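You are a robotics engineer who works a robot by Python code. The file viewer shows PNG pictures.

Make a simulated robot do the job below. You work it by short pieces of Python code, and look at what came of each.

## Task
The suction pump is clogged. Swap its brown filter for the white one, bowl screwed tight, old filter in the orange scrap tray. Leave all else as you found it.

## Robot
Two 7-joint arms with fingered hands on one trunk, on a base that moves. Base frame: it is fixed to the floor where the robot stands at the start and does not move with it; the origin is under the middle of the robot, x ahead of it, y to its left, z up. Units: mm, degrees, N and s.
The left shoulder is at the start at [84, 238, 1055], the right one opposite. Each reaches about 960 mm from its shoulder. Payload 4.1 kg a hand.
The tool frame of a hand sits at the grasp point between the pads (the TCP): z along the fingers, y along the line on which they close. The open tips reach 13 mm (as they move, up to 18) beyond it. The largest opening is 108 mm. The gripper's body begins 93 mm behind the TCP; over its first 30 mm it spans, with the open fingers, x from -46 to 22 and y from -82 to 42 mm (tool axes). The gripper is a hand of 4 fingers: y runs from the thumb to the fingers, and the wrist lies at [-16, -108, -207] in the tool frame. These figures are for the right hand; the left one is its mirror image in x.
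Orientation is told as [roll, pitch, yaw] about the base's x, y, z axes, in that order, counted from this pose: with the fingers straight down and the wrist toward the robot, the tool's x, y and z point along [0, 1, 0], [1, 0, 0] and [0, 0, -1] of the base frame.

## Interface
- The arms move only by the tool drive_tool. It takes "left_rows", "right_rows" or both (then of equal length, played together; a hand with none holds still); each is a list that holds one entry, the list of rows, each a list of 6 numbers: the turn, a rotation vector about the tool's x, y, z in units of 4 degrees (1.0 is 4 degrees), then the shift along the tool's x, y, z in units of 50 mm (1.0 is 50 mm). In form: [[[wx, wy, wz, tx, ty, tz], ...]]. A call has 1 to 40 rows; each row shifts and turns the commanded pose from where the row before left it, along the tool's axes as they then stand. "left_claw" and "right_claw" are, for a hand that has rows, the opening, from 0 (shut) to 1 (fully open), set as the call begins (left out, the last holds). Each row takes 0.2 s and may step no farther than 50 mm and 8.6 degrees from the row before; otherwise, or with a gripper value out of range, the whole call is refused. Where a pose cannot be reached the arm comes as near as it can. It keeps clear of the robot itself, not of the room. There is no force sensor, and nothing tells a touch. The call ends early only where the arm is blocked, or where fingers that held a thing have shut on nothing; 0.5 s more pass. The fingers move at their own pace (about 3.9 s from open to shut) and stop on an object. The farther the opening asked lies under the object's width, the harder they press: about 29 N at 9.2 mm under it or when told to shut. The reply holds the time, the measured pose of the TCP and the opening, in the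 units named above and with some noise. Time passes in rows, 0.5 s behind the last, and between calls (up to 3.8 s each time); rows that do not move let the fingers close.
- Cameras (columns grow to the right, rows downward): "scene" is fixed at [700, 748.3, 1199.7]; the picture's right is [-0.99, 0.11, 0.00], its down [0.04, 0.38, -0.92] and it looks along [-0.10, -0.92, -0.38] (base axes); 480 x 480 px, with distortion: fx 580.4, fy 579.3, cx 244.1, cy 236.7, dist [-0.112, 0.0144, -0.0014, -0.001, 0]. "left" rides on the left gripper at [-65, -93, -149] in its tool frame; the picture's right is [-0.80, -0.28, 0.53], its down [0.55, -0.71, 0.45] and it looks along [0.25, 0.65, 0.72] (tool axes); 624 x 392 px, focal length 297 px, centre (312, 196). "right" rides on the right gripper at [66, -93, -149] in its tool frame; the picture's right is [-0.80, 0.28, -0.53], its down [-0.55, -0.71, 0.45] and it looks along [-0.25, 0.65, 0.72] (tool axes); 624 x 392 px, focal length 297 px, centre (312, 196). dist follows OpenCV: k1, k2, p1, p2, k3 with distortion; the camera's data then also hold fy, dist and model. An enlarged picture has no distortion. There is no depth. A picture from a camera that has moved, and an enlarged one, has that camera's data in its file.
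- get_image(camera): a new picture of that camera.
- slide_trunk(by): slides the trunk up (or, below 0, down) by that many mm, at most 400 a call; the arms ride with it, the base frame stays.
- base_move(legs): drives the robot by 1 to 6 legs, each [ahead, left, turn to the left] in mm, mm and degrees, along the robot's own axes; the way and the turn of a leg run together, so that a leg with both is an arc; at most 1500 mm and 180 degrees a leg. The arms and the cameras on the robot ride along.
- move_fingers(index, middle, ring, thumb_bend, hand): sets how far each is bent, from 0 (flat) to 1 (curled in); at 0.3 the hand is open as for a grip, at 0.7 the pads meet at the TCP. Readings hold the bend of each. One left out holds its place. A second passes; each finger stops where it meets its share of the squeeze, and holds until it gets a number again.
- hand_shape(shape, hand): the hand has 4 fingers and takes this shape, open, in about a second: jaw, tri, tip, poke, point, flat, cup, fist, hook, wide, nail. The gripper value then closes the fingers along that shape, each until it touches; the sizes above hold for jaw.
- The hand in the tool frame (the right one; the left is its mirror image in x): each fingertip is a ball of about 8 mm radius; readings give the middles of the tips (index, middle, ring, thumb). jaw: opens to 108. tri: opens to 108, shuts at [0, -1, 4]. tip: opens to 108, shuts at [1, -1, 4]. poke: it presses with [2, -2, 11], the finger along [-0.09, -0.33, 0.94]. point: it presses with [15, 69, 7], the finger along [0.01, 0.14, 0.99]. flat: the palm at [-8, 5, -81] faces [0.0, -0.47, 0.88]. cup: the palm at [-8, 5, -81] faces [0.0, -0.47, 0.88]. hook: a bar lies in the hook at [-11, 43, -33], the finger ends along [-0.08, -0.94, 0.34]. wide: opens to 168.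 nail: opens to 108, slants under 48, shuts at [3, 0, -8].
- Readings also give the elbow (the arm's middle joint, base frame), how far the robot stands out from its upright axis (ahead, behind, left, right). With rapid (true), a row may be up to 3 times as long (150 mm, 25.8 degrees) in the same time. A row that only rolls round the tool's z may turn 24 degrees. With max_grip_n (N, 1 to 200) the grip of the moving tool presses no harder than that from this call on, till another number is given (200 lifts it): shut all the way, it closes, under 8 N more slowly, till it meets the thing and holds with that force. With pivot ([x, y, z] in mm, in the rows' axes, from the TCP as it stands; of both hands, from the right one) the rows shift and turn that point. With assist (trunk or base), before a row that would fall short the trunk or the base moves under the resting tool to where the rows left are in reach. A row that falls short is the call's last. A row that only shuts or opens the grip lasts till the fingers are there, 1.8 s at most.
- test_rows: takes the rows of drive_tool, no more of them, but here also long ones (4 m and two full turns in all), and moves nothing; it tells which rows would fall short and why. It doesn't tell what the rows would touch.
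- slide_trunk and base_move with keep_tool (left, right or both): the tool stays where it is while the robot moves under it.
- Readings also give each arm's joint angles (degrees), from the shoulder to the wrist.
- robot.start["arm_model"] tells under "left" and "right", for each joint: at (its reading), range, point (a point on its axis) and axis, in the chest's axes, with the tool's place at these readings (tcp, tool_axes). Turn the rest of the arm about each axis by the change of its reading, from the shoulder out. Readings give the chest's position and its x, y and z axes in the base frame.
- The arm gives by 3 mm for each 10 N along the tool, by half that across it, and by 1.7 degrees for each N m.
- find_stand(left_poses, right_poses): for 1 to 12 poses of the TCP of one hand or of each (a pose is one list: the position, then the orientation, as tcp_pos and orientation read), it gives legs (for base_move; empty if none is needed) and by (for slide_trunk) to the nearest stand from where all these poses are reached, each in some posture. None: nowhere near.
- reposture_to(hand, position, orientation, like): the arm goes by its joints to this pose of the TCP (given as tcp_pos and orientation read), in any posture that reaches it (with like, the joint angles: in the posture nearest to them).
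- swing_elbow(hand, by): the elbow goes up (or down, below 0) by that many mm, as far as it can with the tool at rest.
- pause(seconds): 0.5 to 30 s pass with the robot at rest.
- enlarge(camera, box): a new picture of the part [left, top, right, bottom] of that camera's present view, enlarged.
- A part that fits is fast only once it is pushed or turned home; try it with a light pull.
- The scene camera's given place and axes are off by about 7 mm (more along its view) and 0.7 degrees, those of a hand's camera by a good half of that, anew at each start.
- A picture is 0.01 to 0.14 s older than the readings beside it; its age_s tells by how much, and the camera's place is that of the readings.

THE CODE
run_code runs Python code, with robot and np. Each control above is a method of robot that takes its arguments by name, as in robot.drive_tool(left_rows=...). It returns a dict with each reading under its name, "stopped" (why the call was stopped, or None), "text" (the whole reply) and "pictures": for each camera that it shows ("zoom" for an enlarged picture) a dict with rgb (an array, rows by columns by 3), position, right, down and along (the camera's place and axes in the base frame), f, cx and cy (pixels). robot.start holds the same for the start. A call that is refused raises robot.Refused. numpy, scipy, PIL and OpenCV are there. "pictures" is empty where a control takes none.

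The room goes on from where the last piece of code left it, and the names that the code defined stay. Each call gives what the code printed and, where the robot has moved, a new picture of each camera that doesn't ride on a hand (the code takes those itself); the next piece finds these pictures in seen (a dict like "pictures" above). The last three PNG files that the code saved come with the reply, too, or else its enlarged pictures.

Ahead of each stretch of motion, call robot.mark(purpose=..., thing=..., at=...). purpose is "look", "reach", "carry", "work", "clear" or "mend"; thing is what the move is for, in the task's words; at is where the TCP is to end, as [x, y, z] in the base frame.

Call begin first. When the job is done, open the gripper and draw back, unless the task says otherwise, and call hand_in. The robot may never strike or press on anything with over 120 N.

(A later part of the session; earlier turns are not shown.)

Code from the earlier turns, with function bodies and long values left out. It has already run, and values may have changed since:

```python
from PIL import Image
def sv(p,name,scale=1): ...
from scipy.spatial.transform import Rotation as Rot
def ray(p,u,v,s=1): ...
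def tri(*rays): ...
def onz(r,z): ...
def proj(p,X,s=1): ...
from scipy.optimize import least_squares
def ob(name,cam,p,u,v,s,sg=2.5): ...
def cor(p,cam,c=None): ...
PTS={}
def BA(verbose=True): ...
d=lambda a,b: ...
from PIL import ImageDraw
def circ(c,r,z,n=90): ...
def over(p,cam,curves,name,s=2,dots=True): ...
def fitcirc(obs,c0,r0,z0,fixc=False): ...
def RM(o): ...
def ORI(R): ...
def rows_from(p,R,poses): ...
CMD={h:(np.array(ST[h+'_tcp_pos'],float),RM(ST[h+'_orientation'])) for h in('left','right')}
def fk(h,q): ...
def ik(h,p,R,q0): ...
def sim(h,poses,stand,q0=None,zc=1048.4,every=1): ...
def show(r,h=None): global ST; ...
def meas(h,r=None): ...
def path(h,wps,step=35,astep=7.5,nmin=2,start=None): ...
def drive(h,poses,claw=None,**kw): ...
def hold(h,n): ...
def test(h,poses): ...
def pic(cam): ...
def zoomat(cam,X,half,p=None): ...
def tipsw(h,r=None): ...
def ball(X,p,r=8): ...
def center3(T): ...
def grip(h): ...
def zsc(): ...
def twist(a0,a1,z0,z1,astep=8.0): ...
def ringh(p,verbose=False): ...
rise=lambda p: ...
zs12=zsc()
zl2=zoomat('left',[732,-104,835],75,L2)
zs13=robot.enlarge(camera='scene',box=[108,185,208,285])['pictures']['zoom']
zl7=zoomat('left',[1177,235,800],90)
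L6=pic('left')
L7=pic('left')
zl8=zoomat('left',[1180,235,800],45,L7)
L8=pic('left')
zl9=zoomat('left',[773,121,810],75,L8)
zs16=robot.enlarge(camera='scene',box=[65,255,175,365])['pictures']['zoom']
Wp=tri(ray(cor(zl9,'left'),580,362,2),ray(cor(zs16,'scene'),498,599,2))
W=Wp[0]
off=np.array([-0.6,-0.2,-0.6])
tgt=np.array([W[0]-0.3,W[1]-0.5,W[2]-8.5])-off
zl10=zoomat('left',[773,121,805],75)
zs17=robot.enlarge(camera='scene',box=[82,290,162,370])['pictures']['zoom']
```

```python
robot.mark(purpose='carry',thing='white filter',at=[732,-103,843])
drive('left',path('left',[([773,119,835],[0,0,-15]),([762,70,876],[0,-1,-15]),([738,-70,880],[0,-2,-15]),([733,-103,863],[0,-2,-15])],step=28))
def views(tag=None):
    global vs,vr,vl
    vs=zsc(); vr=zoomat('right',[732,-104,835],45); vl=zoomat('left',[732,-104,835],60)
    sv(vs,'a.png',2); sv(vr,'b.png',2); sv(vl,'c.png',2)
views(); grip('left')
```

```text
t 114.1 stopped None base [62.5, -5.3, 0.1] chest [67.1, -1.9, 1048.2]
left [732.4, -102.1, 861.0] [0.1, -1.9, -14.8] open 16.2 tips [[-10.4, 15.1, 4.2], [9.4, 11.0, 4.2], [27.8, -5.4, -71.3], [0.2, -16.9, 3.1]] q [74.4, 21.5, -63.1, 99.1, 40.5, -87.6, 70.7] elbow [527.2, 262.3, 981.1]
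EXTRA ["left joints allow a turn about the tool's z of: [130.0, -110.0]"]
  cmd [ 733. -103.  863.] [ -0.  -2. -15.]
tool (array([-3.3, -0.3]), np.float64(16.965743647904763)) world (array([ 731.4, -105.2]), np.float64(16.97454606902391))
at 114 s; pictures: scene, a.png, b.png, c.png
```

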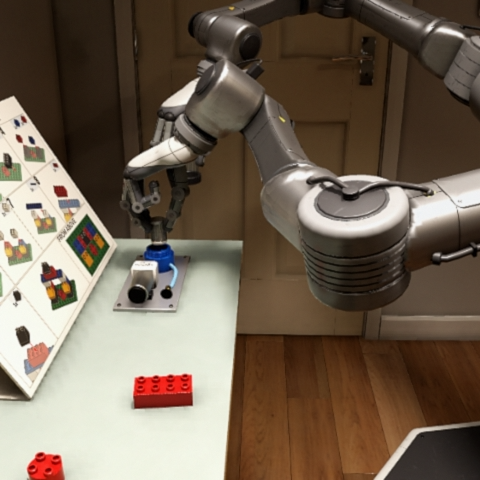

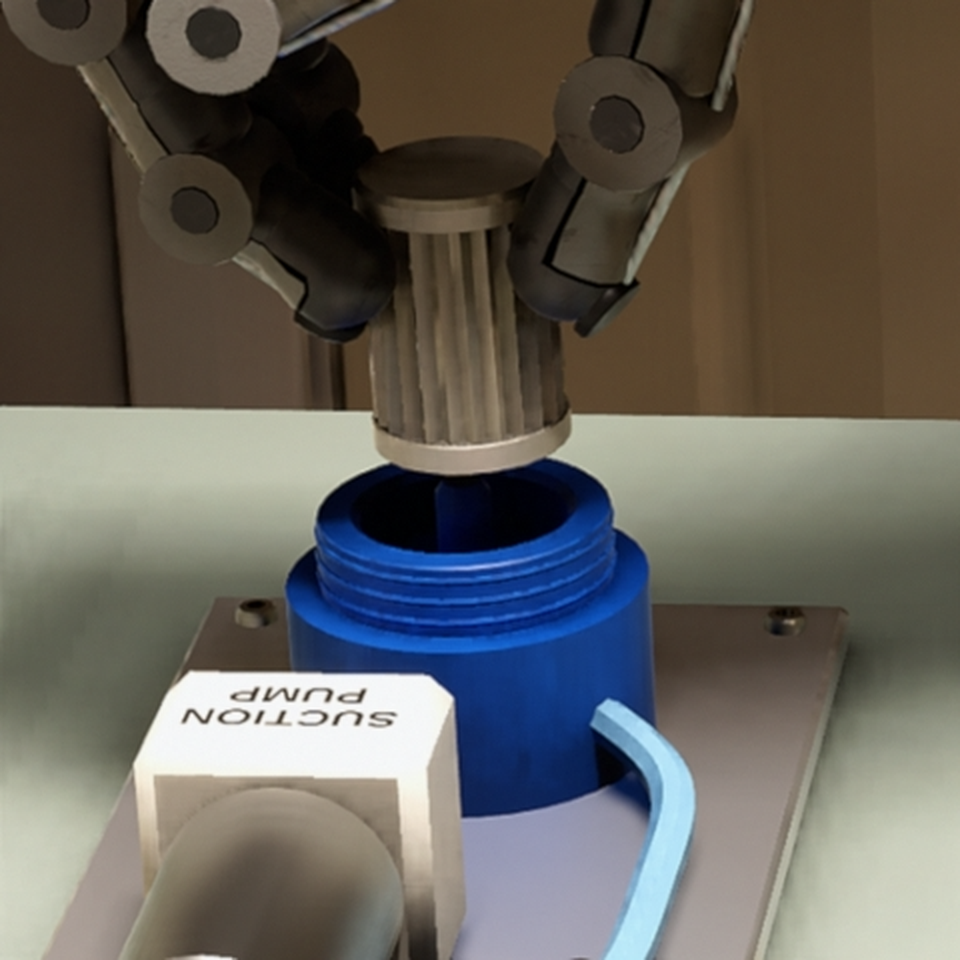

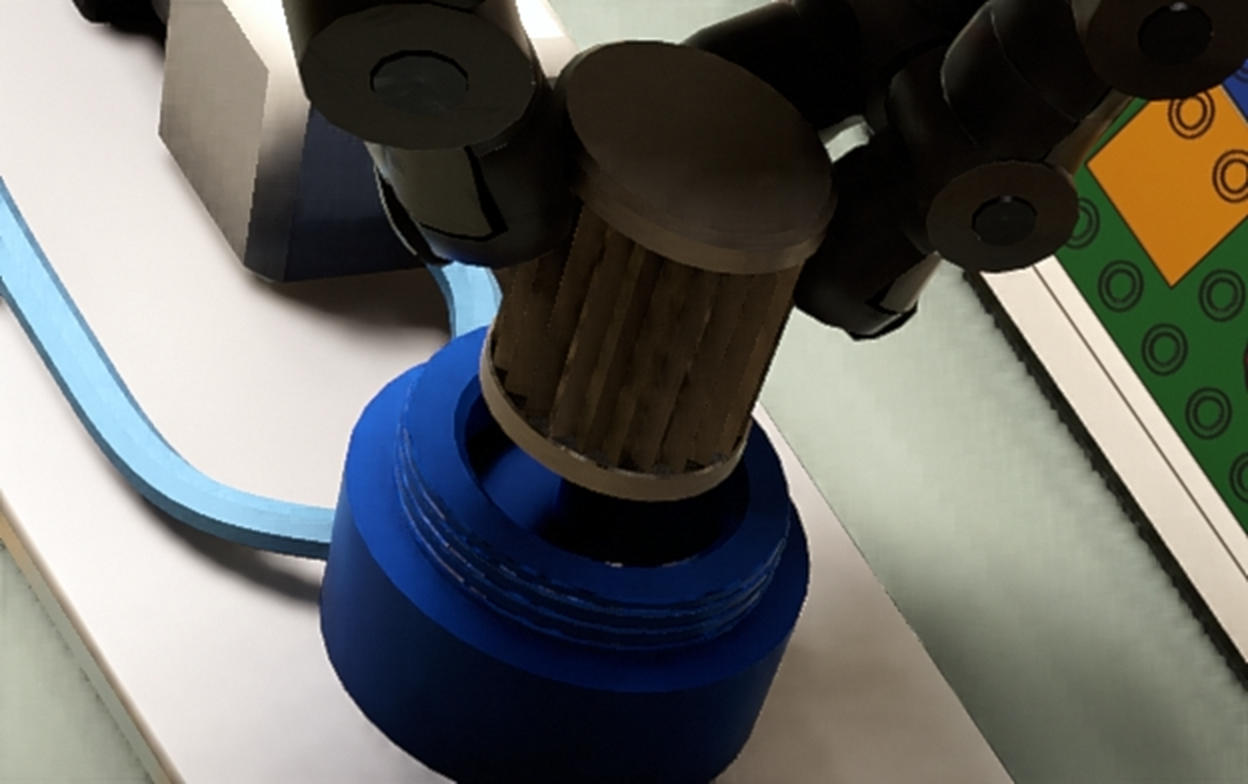

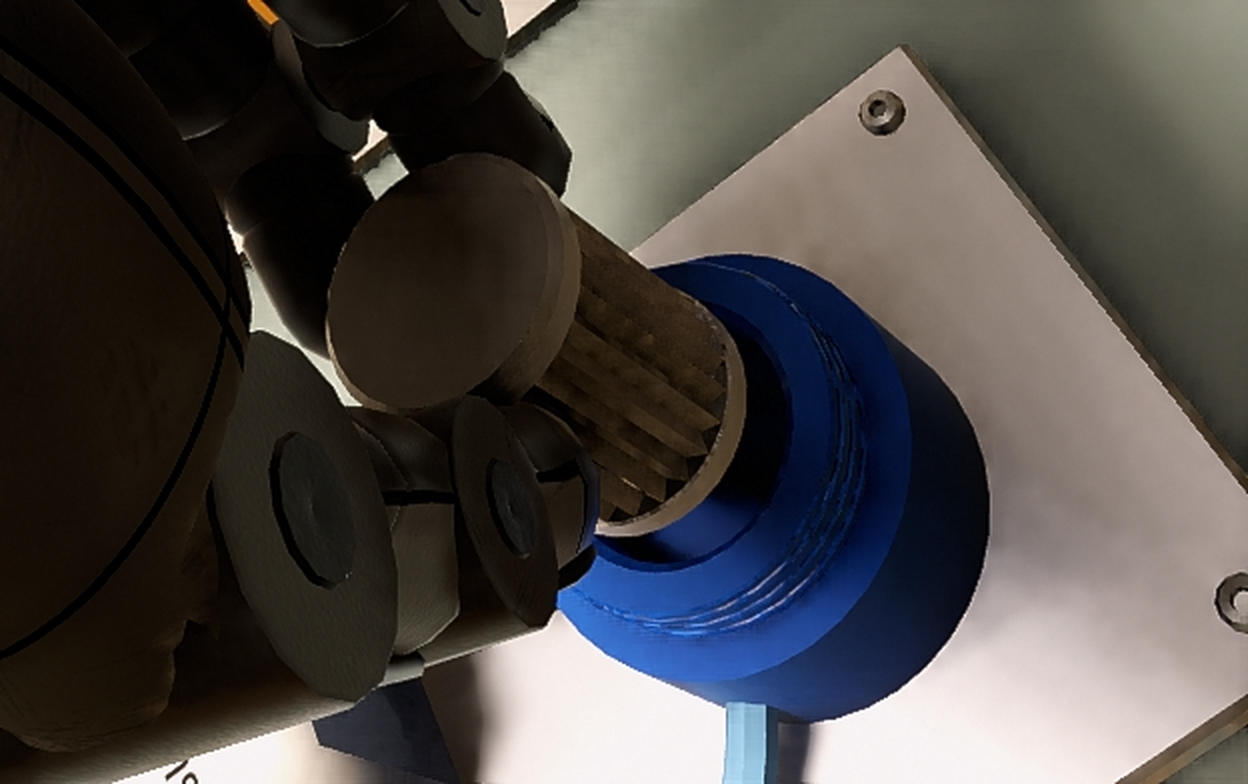

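```python
S=np.array([731.9,-103.1]); ZSH=813.8
def circ3(c,ax,r,n=240):
    ax=ax/np.linalg.norm(ax); a=np.cross(ax,[0,1,0]);a/=np.linalg.norm(a);b=np.cross(ax,a); t=np.linspace(0,2*np.pi,n)
    return c+r*(np.outer(np.cos(t),a)+np.outer(np.sin(t),b))
def sd(uv,pts):
    ct=uv.astype(np.float64); out=[]
    A=ct[:-1];B=ct[1:];D=B-A; L=(D**2).sum(1); cen=ct.mean(0)
    for p in np.array(pts,float):
        t=np.clip(((p-A)*D).sum(1)/L,0,1); Q=A+t[:,None]*D; dd=np.linalg.norm(Q-p,axis=1); i=dd.argmin()
        out.append(dd[i]*np.sign((p-Q[i])@(Q[i]-cen)))
    return np.array(out)
UP=np.array([0,0,1.])
def shifted(p,cam,d):
    q=cor(p,cam); q['position']=q['position']+d[0]*q['right']+d[1]*q['down']; return q
def fit_socket(items):
    def f(x):
        res=[]
        for i,(p,cam,sh,mo) in enumerate(items):
            q=shifted(p,cam,x[3+2*i:5+2*i])
            res+=list(sd(proj(q,circ3(np.r_[S,ZSH],UP,x[0]),2),sh))+list(sd(proj(q,circ3(np.r_[S,x[2]],UP,x[1]),2),mo))
        return np.array(res)
    s=least_squares(f,[23.3,14.7,823.5]+[0]*(2*len(items)),loss='soft_l1',f_scale=2); print('socket',np.round(s.x,2).tolist(),'rms',s.fun.std())
    return [shifted(p,cam,s.x[3+2*i:5+2*i]) for i,(p,cam,_,_) in enumerate(items)],s.x[:3]
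Q,SK=fit_socket([(vs,'scene',[(287,590),(650,572),(470,652),(380,645),(580,630)],[(578,503),(465,551),(351,515)]),
 (vr,'right',[(349,440),(422,364),(660,692),(520,655),(400,560),(808,575),(770,660)],[(454,425),(478,375),(655,566),(540,532)]),
 (vl,'left',[(740,254),(912,430),(670,681),(860,580),(780,655),(860,300)],[(793,410),(650,571),(740,535),(750,320)])])
FE=[([(378,447),(420,469),(470,474),(520,466),(567,440)],[(400,230),(450,232),(500,225)],[(455,136),(400,143),(520,143)]),
([(481,385),(510,440),(570,483),(650,501),(710,489),(742,455)],[(600,219),(660,254),(750,274),(800,262)],[(650,41),(570,63),(760,78),(830,160)]),
([(746,400),(738,440),(700,500),(640,535),(610,536)],[(579,260),(570,330),(540,378)],[(480,154),(380,197),(329,320),(360,392)])]
def fcurves(x):
    ax=np.array([x[3],x[4],1.]);ax/=np.linalg.norm(ax)
    return [circ3(x[:3]+ax*h,ax,x[5]) for h in(0.5,x[6],x[7])]
def ff(x):
    cs=fcurves(x); return np.concatenate([sd(proj(q,c,2),pts) for q,E in zip(Q,FE) for c,pts in zip(cs,E)])
s=least_squares(ff,[731,-104,833,0,0,13,34,37],loss='soft_l1',f_scale=2,x_scale=[1,1,1,.03,.03,1,1,1]); FX=s.x
print(np.round(FX,3).tolist(),np.degrees(FX[3:5]),s.fun.std())
def over2(q,curves,name,s=2):
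    g=(255*(np.asarray(q['rgb'])/255.)**0.6).astype(np.uint8); im=Image.fromarray(g); im=im.resize((im.width*s,im.height*s),Image.LANCZOS); dr=ImageDraw.Draw(im)
    for i,c in enumerate(curves):
        for u,v in proj(q,c[::4],s): dr.ellipse([u-1,v-1,u+1,v+1],fill=['red','yellow','lime','cyan','magenta'][i%5])
    im.save(name)
for q,n in zip(Q,'abc'): over2(q,fcurves(FX)+[circ3(np.r_[S,ZSH],UP,SK[0]),circ3(np.r_[S,SK[2]],UP,SK[1])],n+'.png')
```

```text
socket [24.04, 15.09, 823.97, -0.07, 0.0, -1.59, 0.14, 0.46, 0.13] rms 4.27511291129204
[729.884, -103.602, 833.131, 0.02, -0.016, 12.858, 34.343, 37.86] [ 1.2 -0.9] 2.565081674565124
at 114 s; pictures: a.png, b.png, c.png
```

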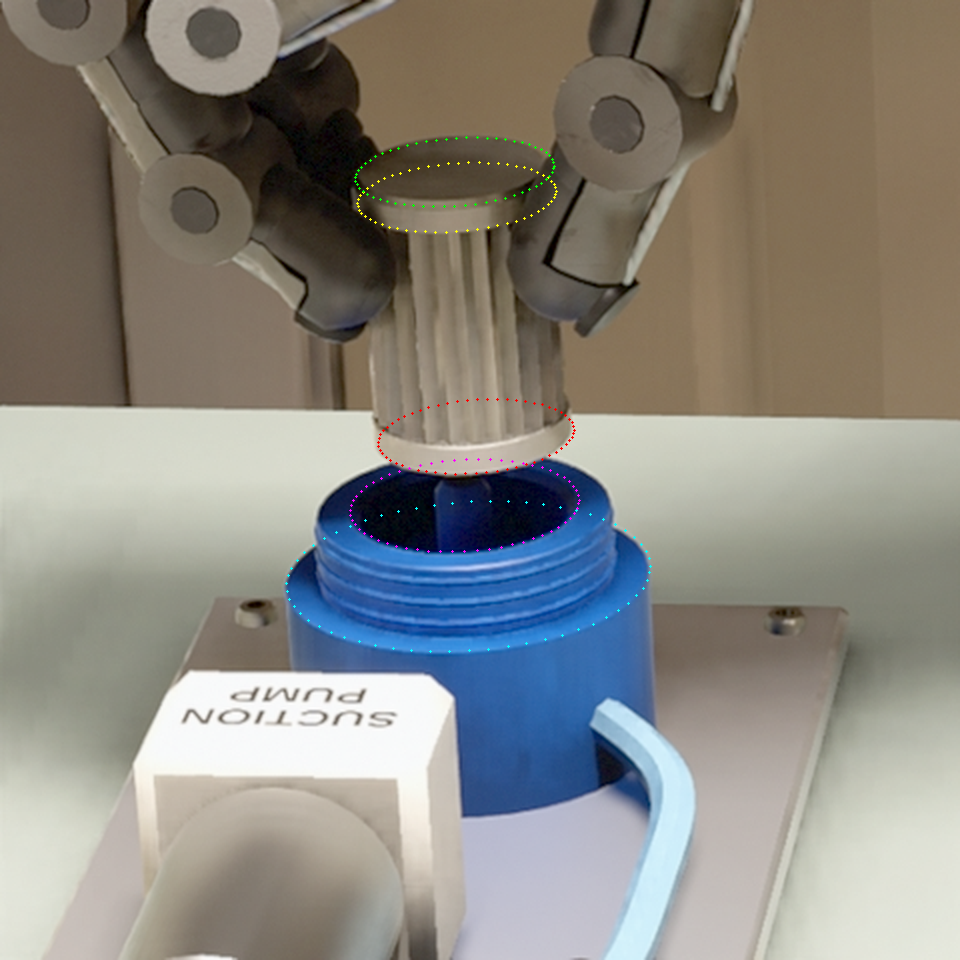

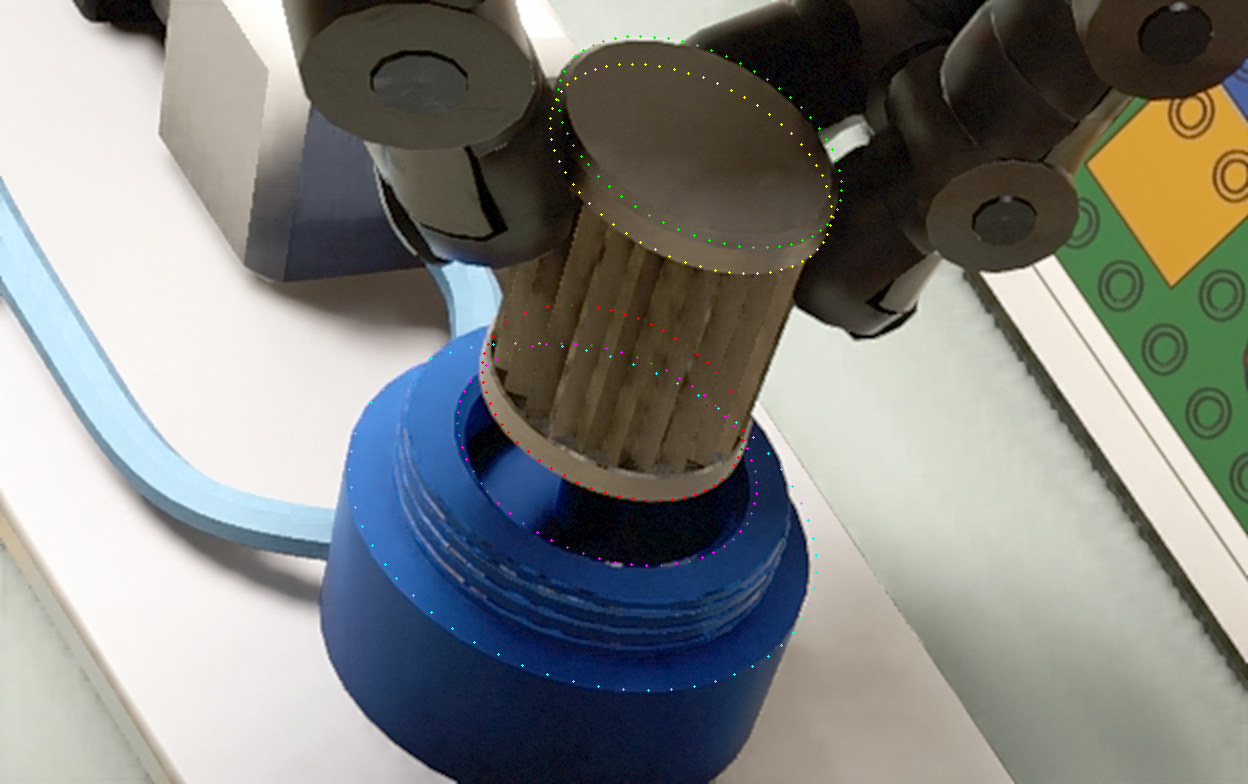

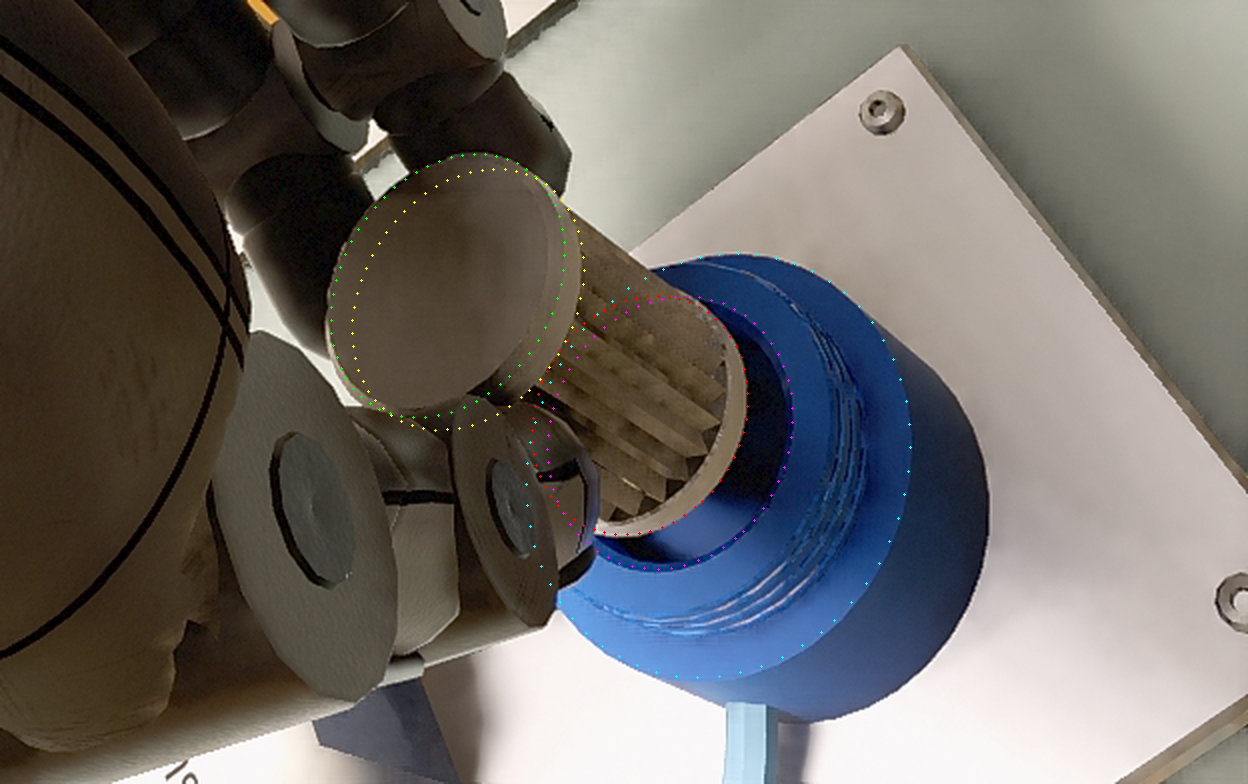

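```python
def rel(h,d,rv=(0,0,0),about=None,n=3):
    p,R=CMD[h]; pm=meas(h)[0]; lever=np.zeros(3) if about is None else pm-np.array(about)
    out=[]
    for u in np.linspace(0,1,n+1)[1:]:
        Q_=Rot.from_rotvec(np.radians(rv)*u).as_matrix(); out.append((p+np.array(d)*u+Q_@lever-lever,Q_@R))
    return out
drive('left',rel('left',[1.7,0.1,-6.5],rv=(-0.9,-1.3,0),about=FX[:3]))
views()
```

```text
t 115.2 stopped None base [62.5, -5.3, 0.1] chest [67.2, -1.9, 1048.2]
left [734.7, -100.4, 855.7] [-0.3, -3.5, -14.7] open 16.2 tips [[-10.1, 13.9, 4.1], [9.4, 11.0, 4.2], [27.8, -5.4, -71.3], [0.2, -16.9, 3.1]] q [73.2, 21.9, -63.6, 99.9, 38.0, -86.2, 71.4] elbow [523.9, 266.6, 971.1]
EXTRA ["left joints allow a turn about the tool's z of: [130.0, -110.0]"]
  cmd [ 734.1 -102.5  856.5] [ -0.5  -3.5 -15. ]
at 115 s; pictures: scene, a.png, b.png, c.png
```

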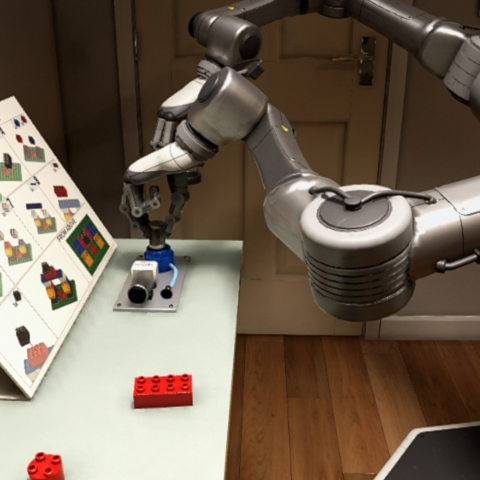

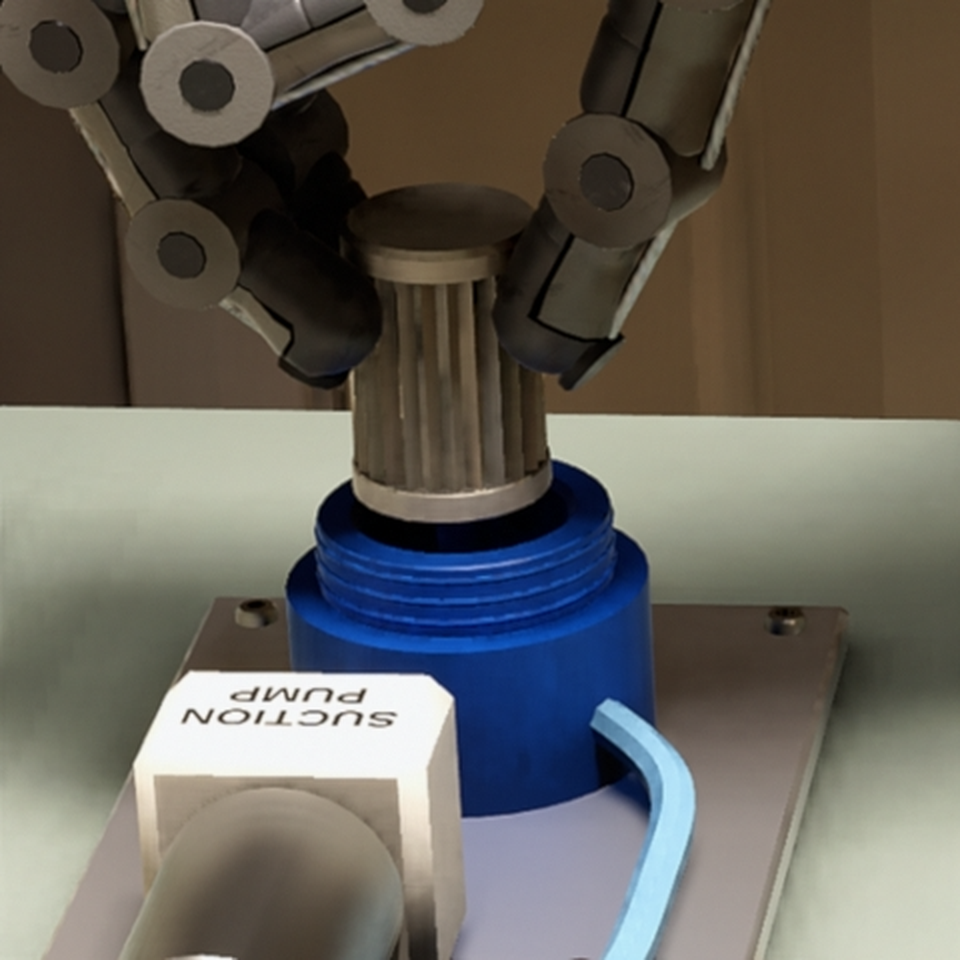

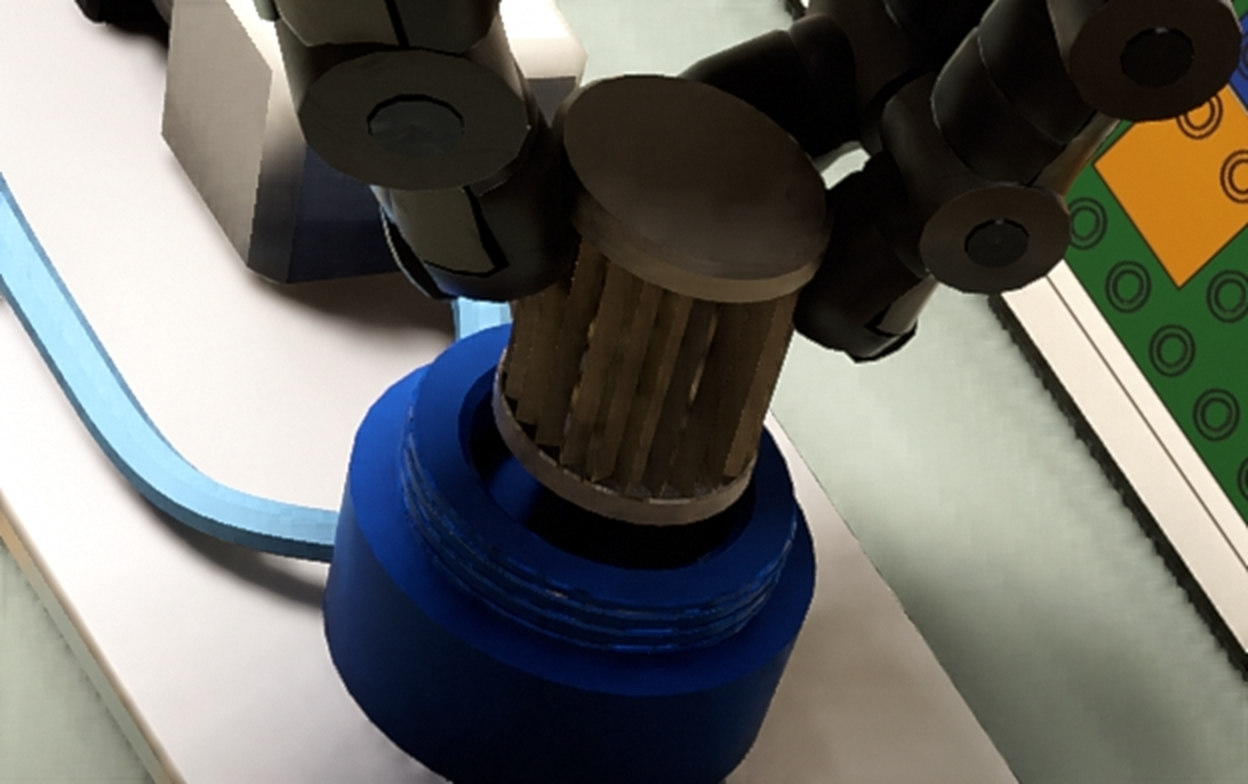

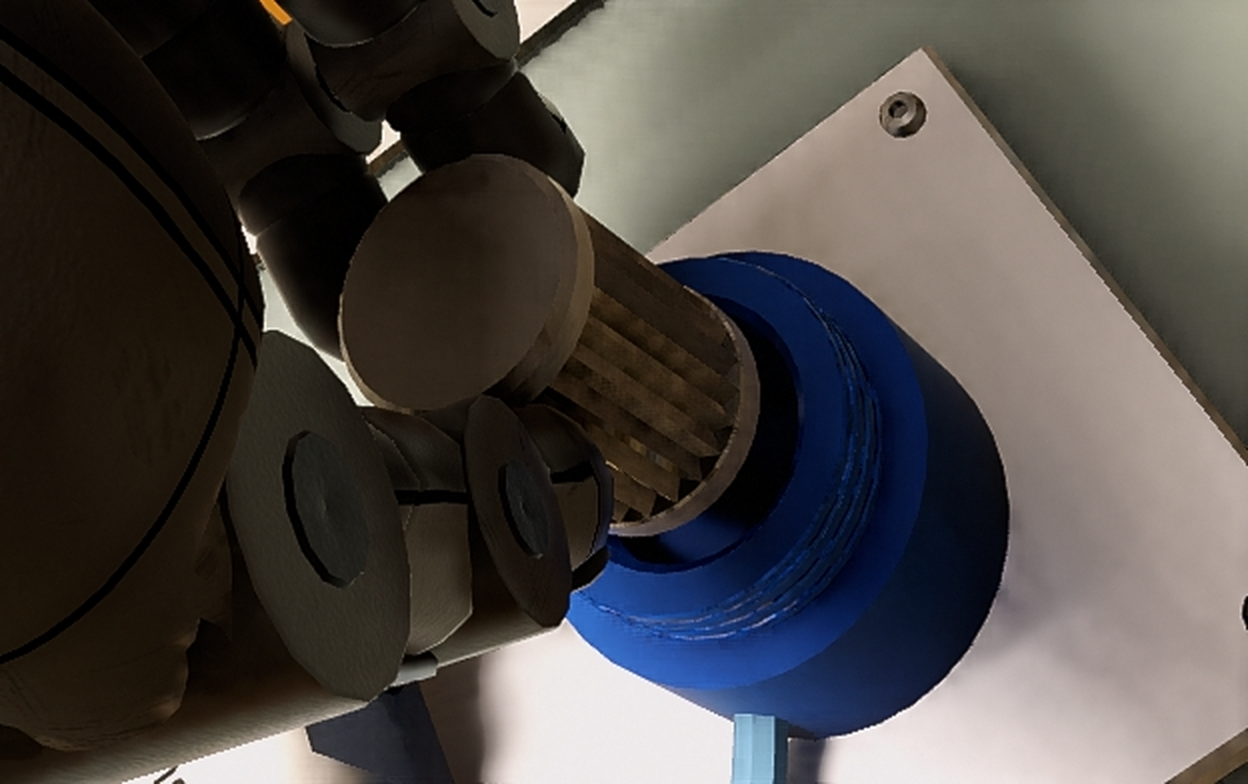

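```python
Q,SK=fit_socket([(vs,'scene',[(287,590),(650,572),(470,652),(380,645),(580,630)],[(578,503),(465,551),(351,515)]),
 (vr,'right',[(353,440),(428,365),(665,695),(816,575)],[(458,425),(495,365),(655,569)]),
 (vl,'left',[(750,251),(928,430),(690,688),(890,320)],[(804,410),(660,573),(750,538),(760,315)])])
FE=[([(355,494),(450,522),(549,488)],[(440,283),(385,279),(495,275)],[(445,183)]),
([(494,405),(665,526),(745,492)],[(745,302)],[(650,74),(570,95),(825,190)]),
([(u+13,v) for u,v in[(746,400),(738,440),(700,500),(640,535),(610,536)]],[(u+13,v) for u,v in[(579,260),(570,330),(540,378)]],[(u+13,v) for u,v in[(480,154),(380,197),(329,320),(360,392)]])]
x0=FX.copy()
s=least_squares(lambda y:ff(np.r_[y,x0[5:]]),[733,-102,827,0,0],loss='soft_l1',f_scale=2,x_scale=[1,1,1,.03,.03]); FX=np.r_[s.x,x0[5:]]
print(np.round(FX,3).tolist(),np.degrees(FX[3:5]),s.fun.std(),FX[:2]-S)
```

```text
socket [24.02, 14.95, 824.02, -0.07, -0.05, -1.28, -0.42, -0.77, 0.74] rms 0.8021003417251034
[733.384, -102.557, 827.054, -0.01, 0.003, 12.858, 34.343, 37.86] [-0.6  0.1] 1.938411594048584 [1.5 0.5]
at 115 s; pictures: none, as the robot has not moved
```

```python
p,R=CMD['left']
drive('left',[(p+np.array(d),R) for d in([-1.1,-0.7,-1.0],[-1.2,-0.8,-3.5],[-1.2,-0.8,-6],[-1.2,-0.8,-8])])
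views()
```

```text
t 116.5 stopped None base [62.5, -5.3, 0.1] chest [67.1, -1.8, 1048.2]
left [735.2, -101.3, 847.4] [-0.3, -3.5, -14.7] open 15.1 tips [[-10.1, 13.9, 4.1], [9.4, 11.0, 4.2], [27.8, -5.4, -71.3], [0.2, -18.3, 3.0]] q [72.5, 21.6, -64.1, 99.6, 37.2, -85.8, 71.6] elbow [522.9, 267.2, 966.0]
EXTRA ["left joints allow a turn about the tool's z of: [130.0, -100.0]"]
  cmd [ 732.9 -103.3  848.5] [ -0.5  -3.5 -15. ]
at 117 s; pictures: scene, a.png, b.png, c.png
```

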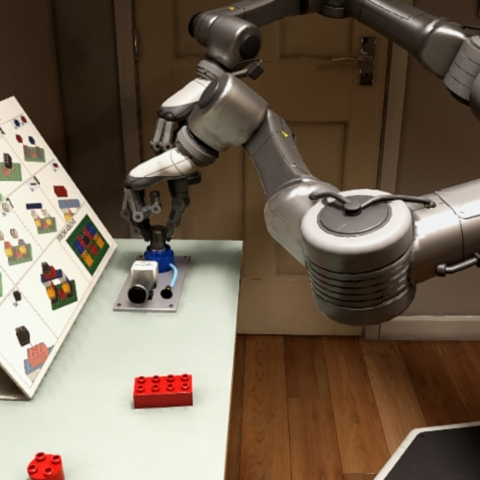

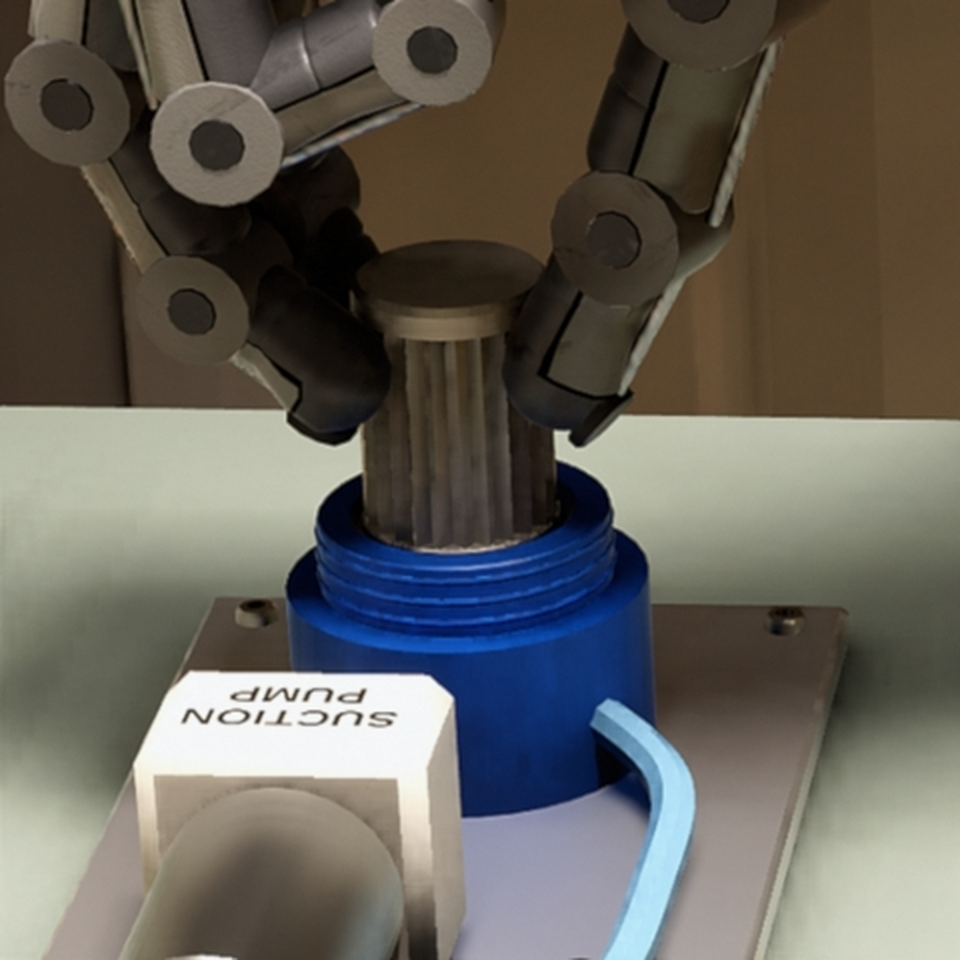

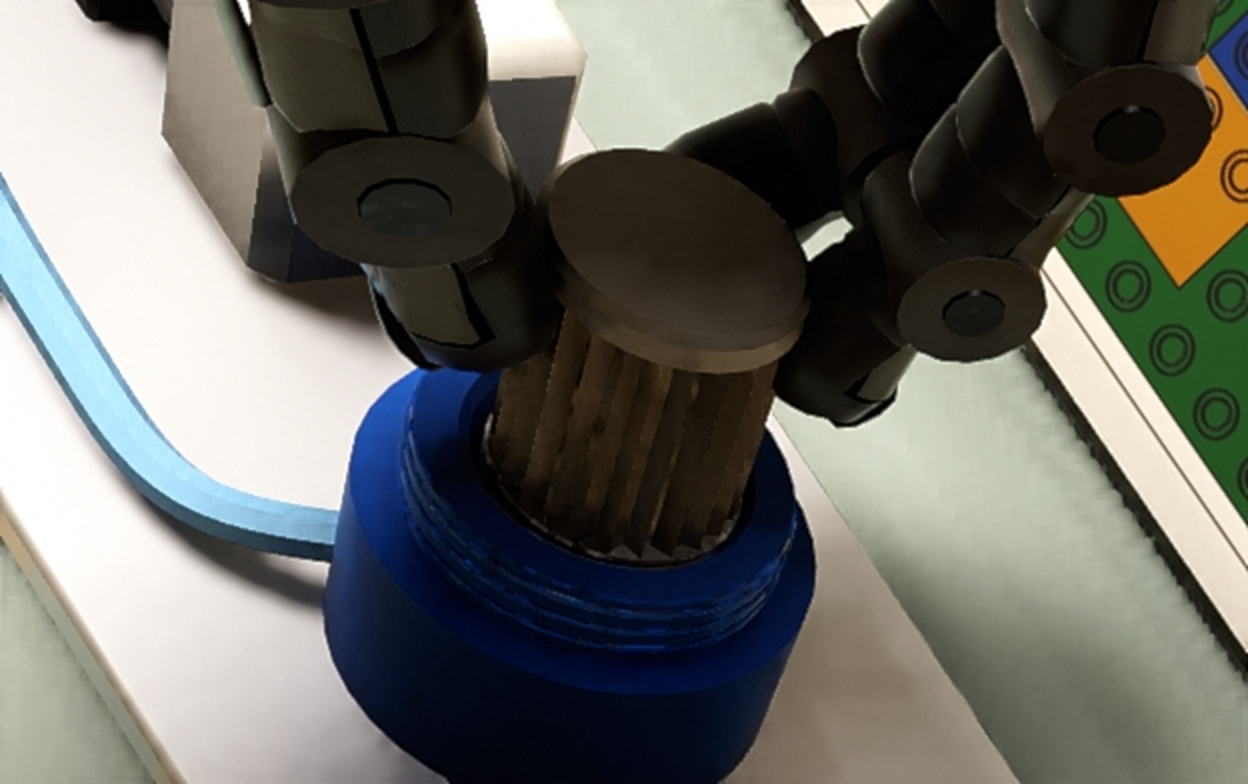

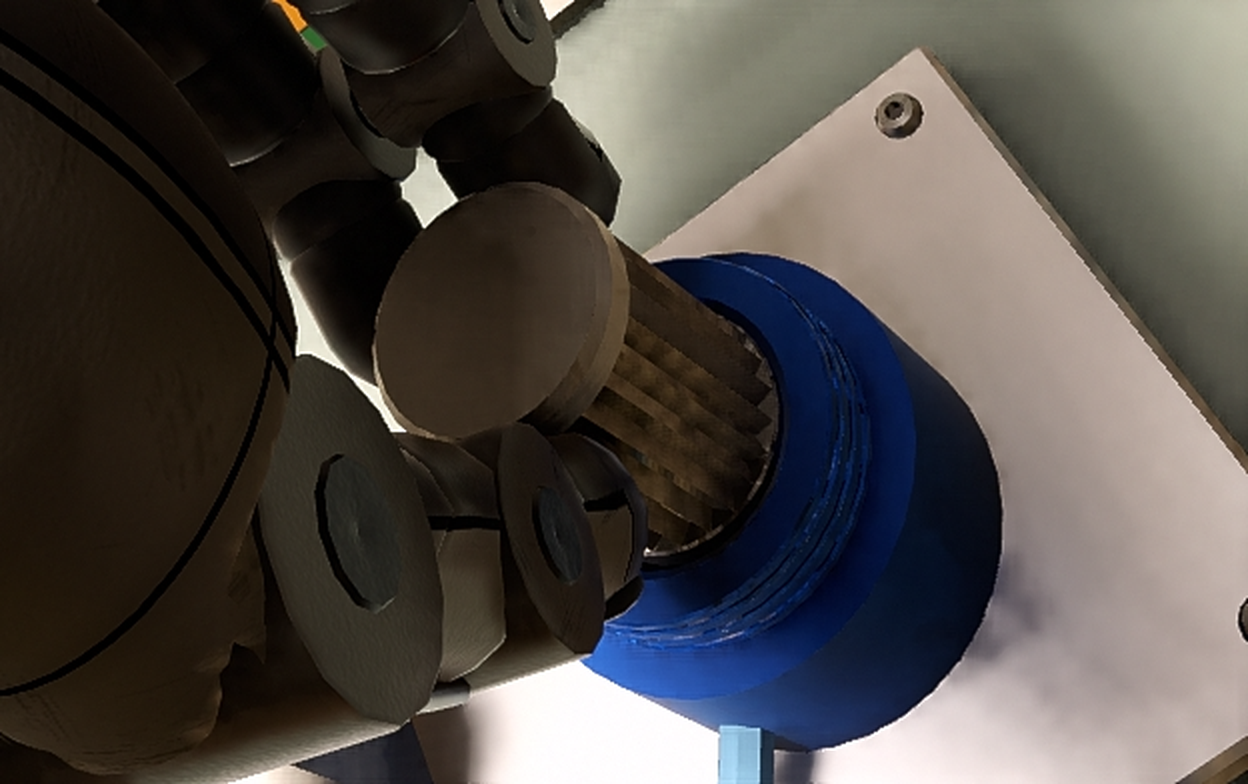

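```python
robot.mark(purpose='work',thing='white filter',at=[733,-102,841])
p,R=CMD['left']
drive('left',[(p+np.array(d),R) for d in([-.1,-.1,-2.5],[-.2,-.2,-5],[-.2,-.2,-6.8],[-.2,-.2,-8])])
views()
```

```text
t 117.8 stopped None base [62.5, -5.3, 0.1] chest [66.7, -1.4, 1048.3]
left [733.7, -102.7, 842.5] [-0.2, -3.6, -14.7] open 15.4 tips [[-9.6, 14.3, 3.8], [9.4, 11.0, 4.2], [27.8, -5.4, -71.3], [0.2, -18.3, 3.0]] q [72.1, 21.3, -64.5, 99.3, 36.5, -85.4, 71.7] elbow [523.0, 266.5, 961.1]
EXTRA ["left joints allow a turn about the tool's z of: [130.0, -100.0]"]
  cmd [ 732.7 -103.5  840.5] [ -0.5  -3.5 -15. ]
at 118 s; pictures: scene, a.png, b.png, c.png
```

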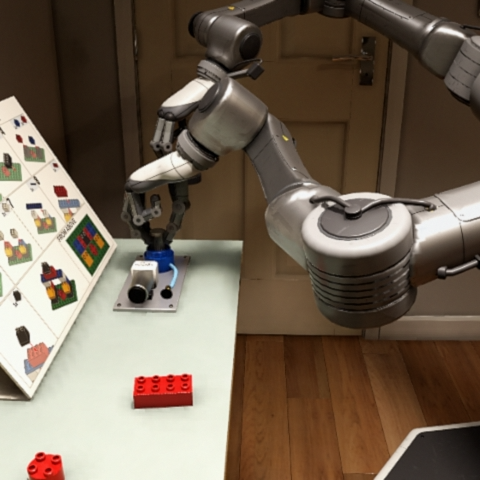

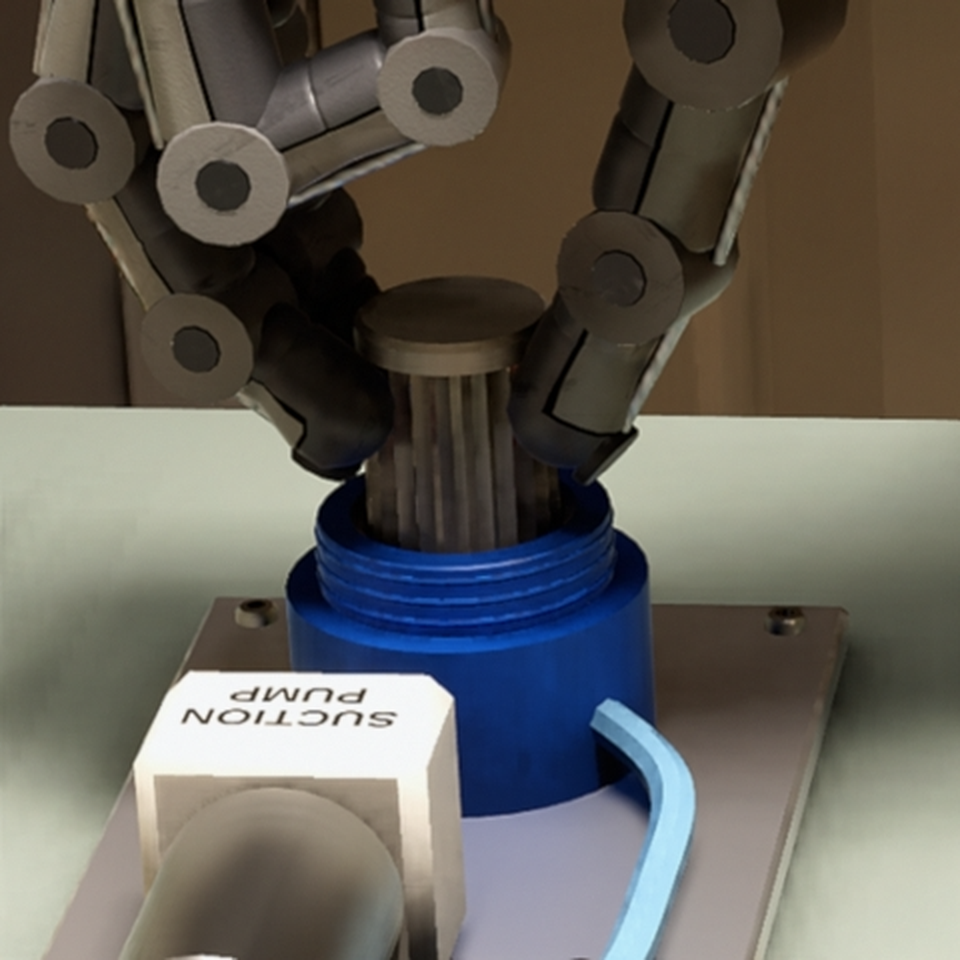

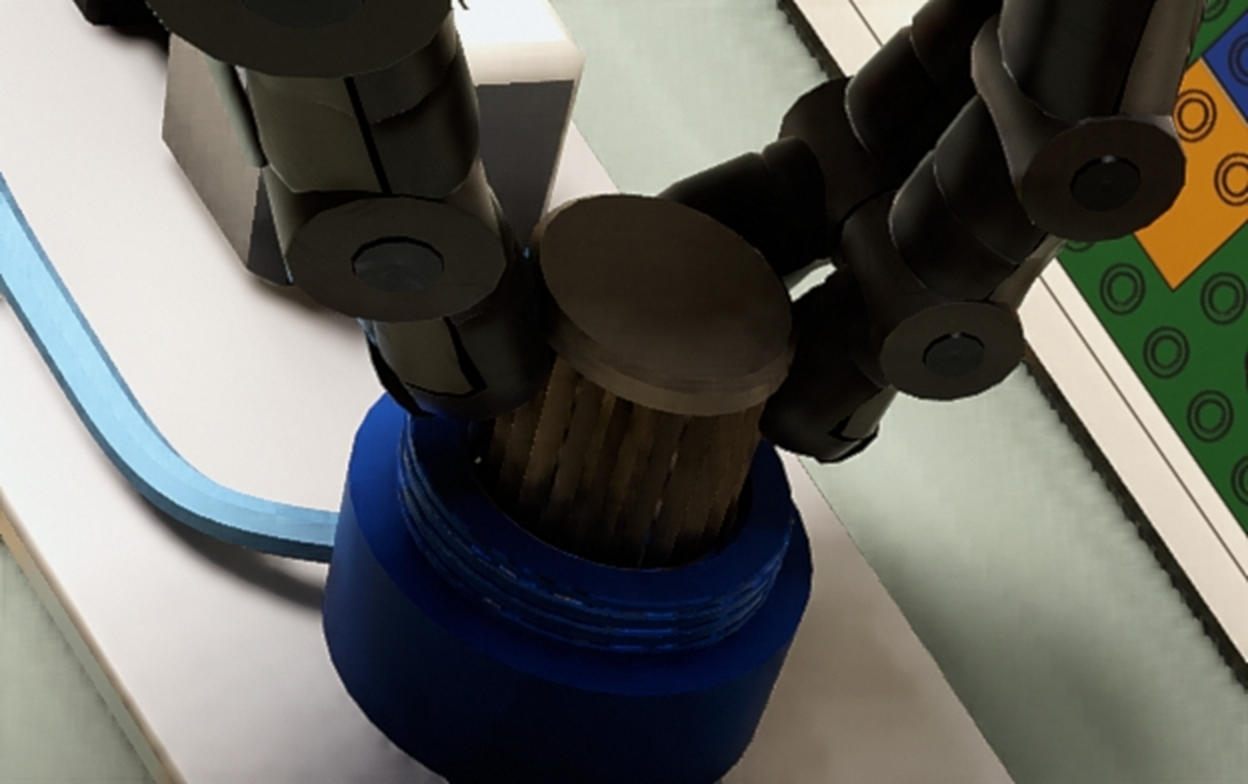

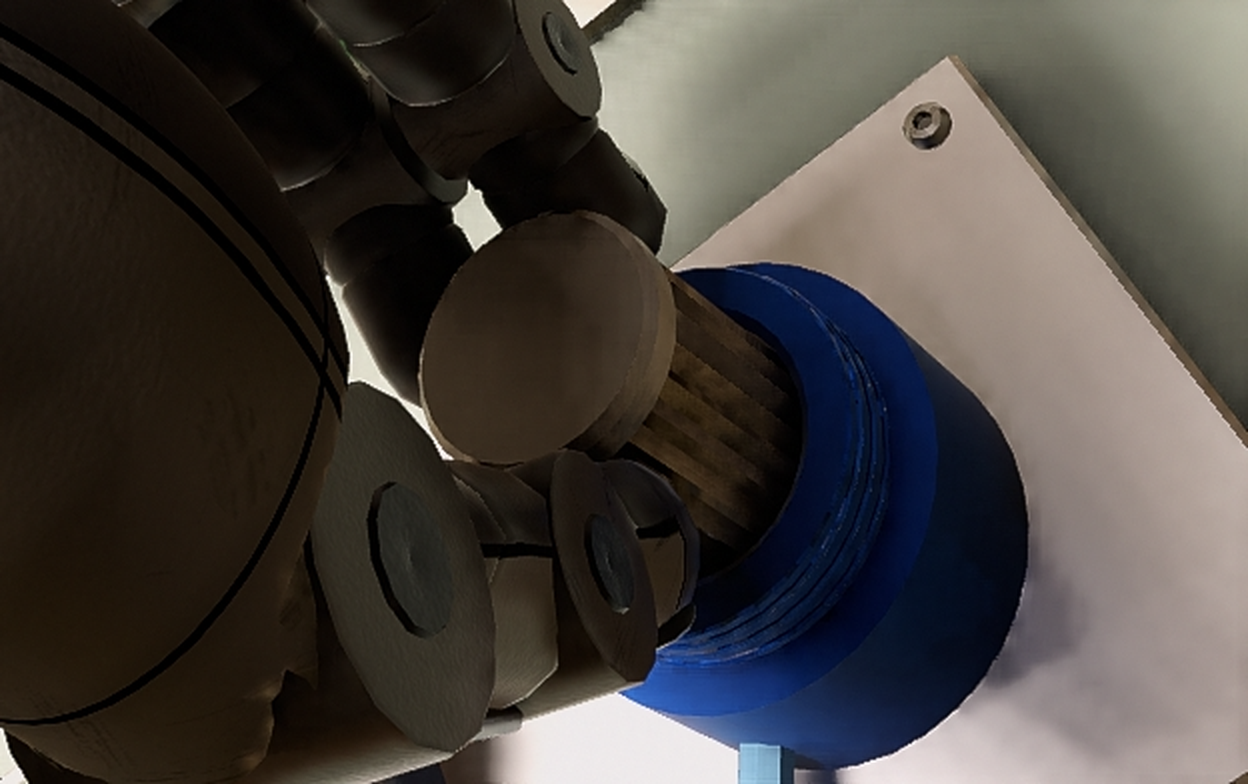

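```python
robot.mark(purpose='clear',thing='white filter',at=[590,290,950])
drive('left',hold('left',1),claw=0.44)
ps=path('left',[([732.5,-103.5,866],[0,-3,-15]),([724,-85,897],[0,-2,-14]),([665,90,930],[0,0,-7]),([590,290,950],[0,0,0])],step=32)
t=robot.test_rows(left_rows=[rows_from(*CMD['left'],ps)])['text']; print(t)
if t.startswith('every'): drive('left',ps)
zs20=zsc(); sv(zs20,'a.png',2)
zr20=zoomat('right',[732,-104,825],45); sv(zr20,'b.png',2)
Image.fromarray(np.hstack([np.asarray(zs12['rgb'])[110:350,130:340],np.asarray(zs20['rgb'])[110:350,130:340]]).astype(np.uint8)).resize((1260,720),Image.LANCZOS).save('c.png')
```

```text
t 119.7 stopped None base [62.5, -5.3, 0.1] chest [67.2, -1.9, 1048.2]
left [733.9, -102.0, 838.9] [-0.3, -3.5, -14.7] open 47.2 tips [[-8.7, 30.9, 4.0], [8.7, 31.3, 4.0], [27.4, -8.2, -60.4], [3.2, -32.0, 2.6]] q [72.0, 21.3, -64.6, 99.3, 36.4, -85.3, 71.8] elbow [521.6, 262.6, 961.5]
EXTRA ["left joints allow a turn about the tool's z of: [130.0, -100.0]"]
  cmd [ 732.7 -103.5  840.5] [ -0.5  -3.5 -15. ]
every row is in reach
left fingertips at the last pose, as now bent (base frame): [[621.0, 282.0, 945.0], [621.0, 300.0, 945.0], [582.0, 318.0, 1009.0], [558.0, 294.0, 946.0]]
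t 123.6 stopped None base [62.5, -5.3, 0.1] chest [66.1, -1.4, 1048.2]
left [591.7, 292.1, 948.3] [0.0, -0.1, -0.3] open 47.2 tips [[-8.7, 30.9, 4.0], [8.7, 31.3, 4.0], [27.4, -8.2, -60.4], [3.2, -32.0, 2.6]] q [46.0, 78.4, -26.9, 142.5, 65.8, -90.4, 69.0] elbow [306.5, 583.1, 1041.8]
EXTRA ["left joints allow a turn about the tool's z of: [240.0, -100.0]"]
  cmd [590. 290. 950.] [0. 0. 0.]
at 124 s; pictures: scene, a.png, b.png, c.png
```

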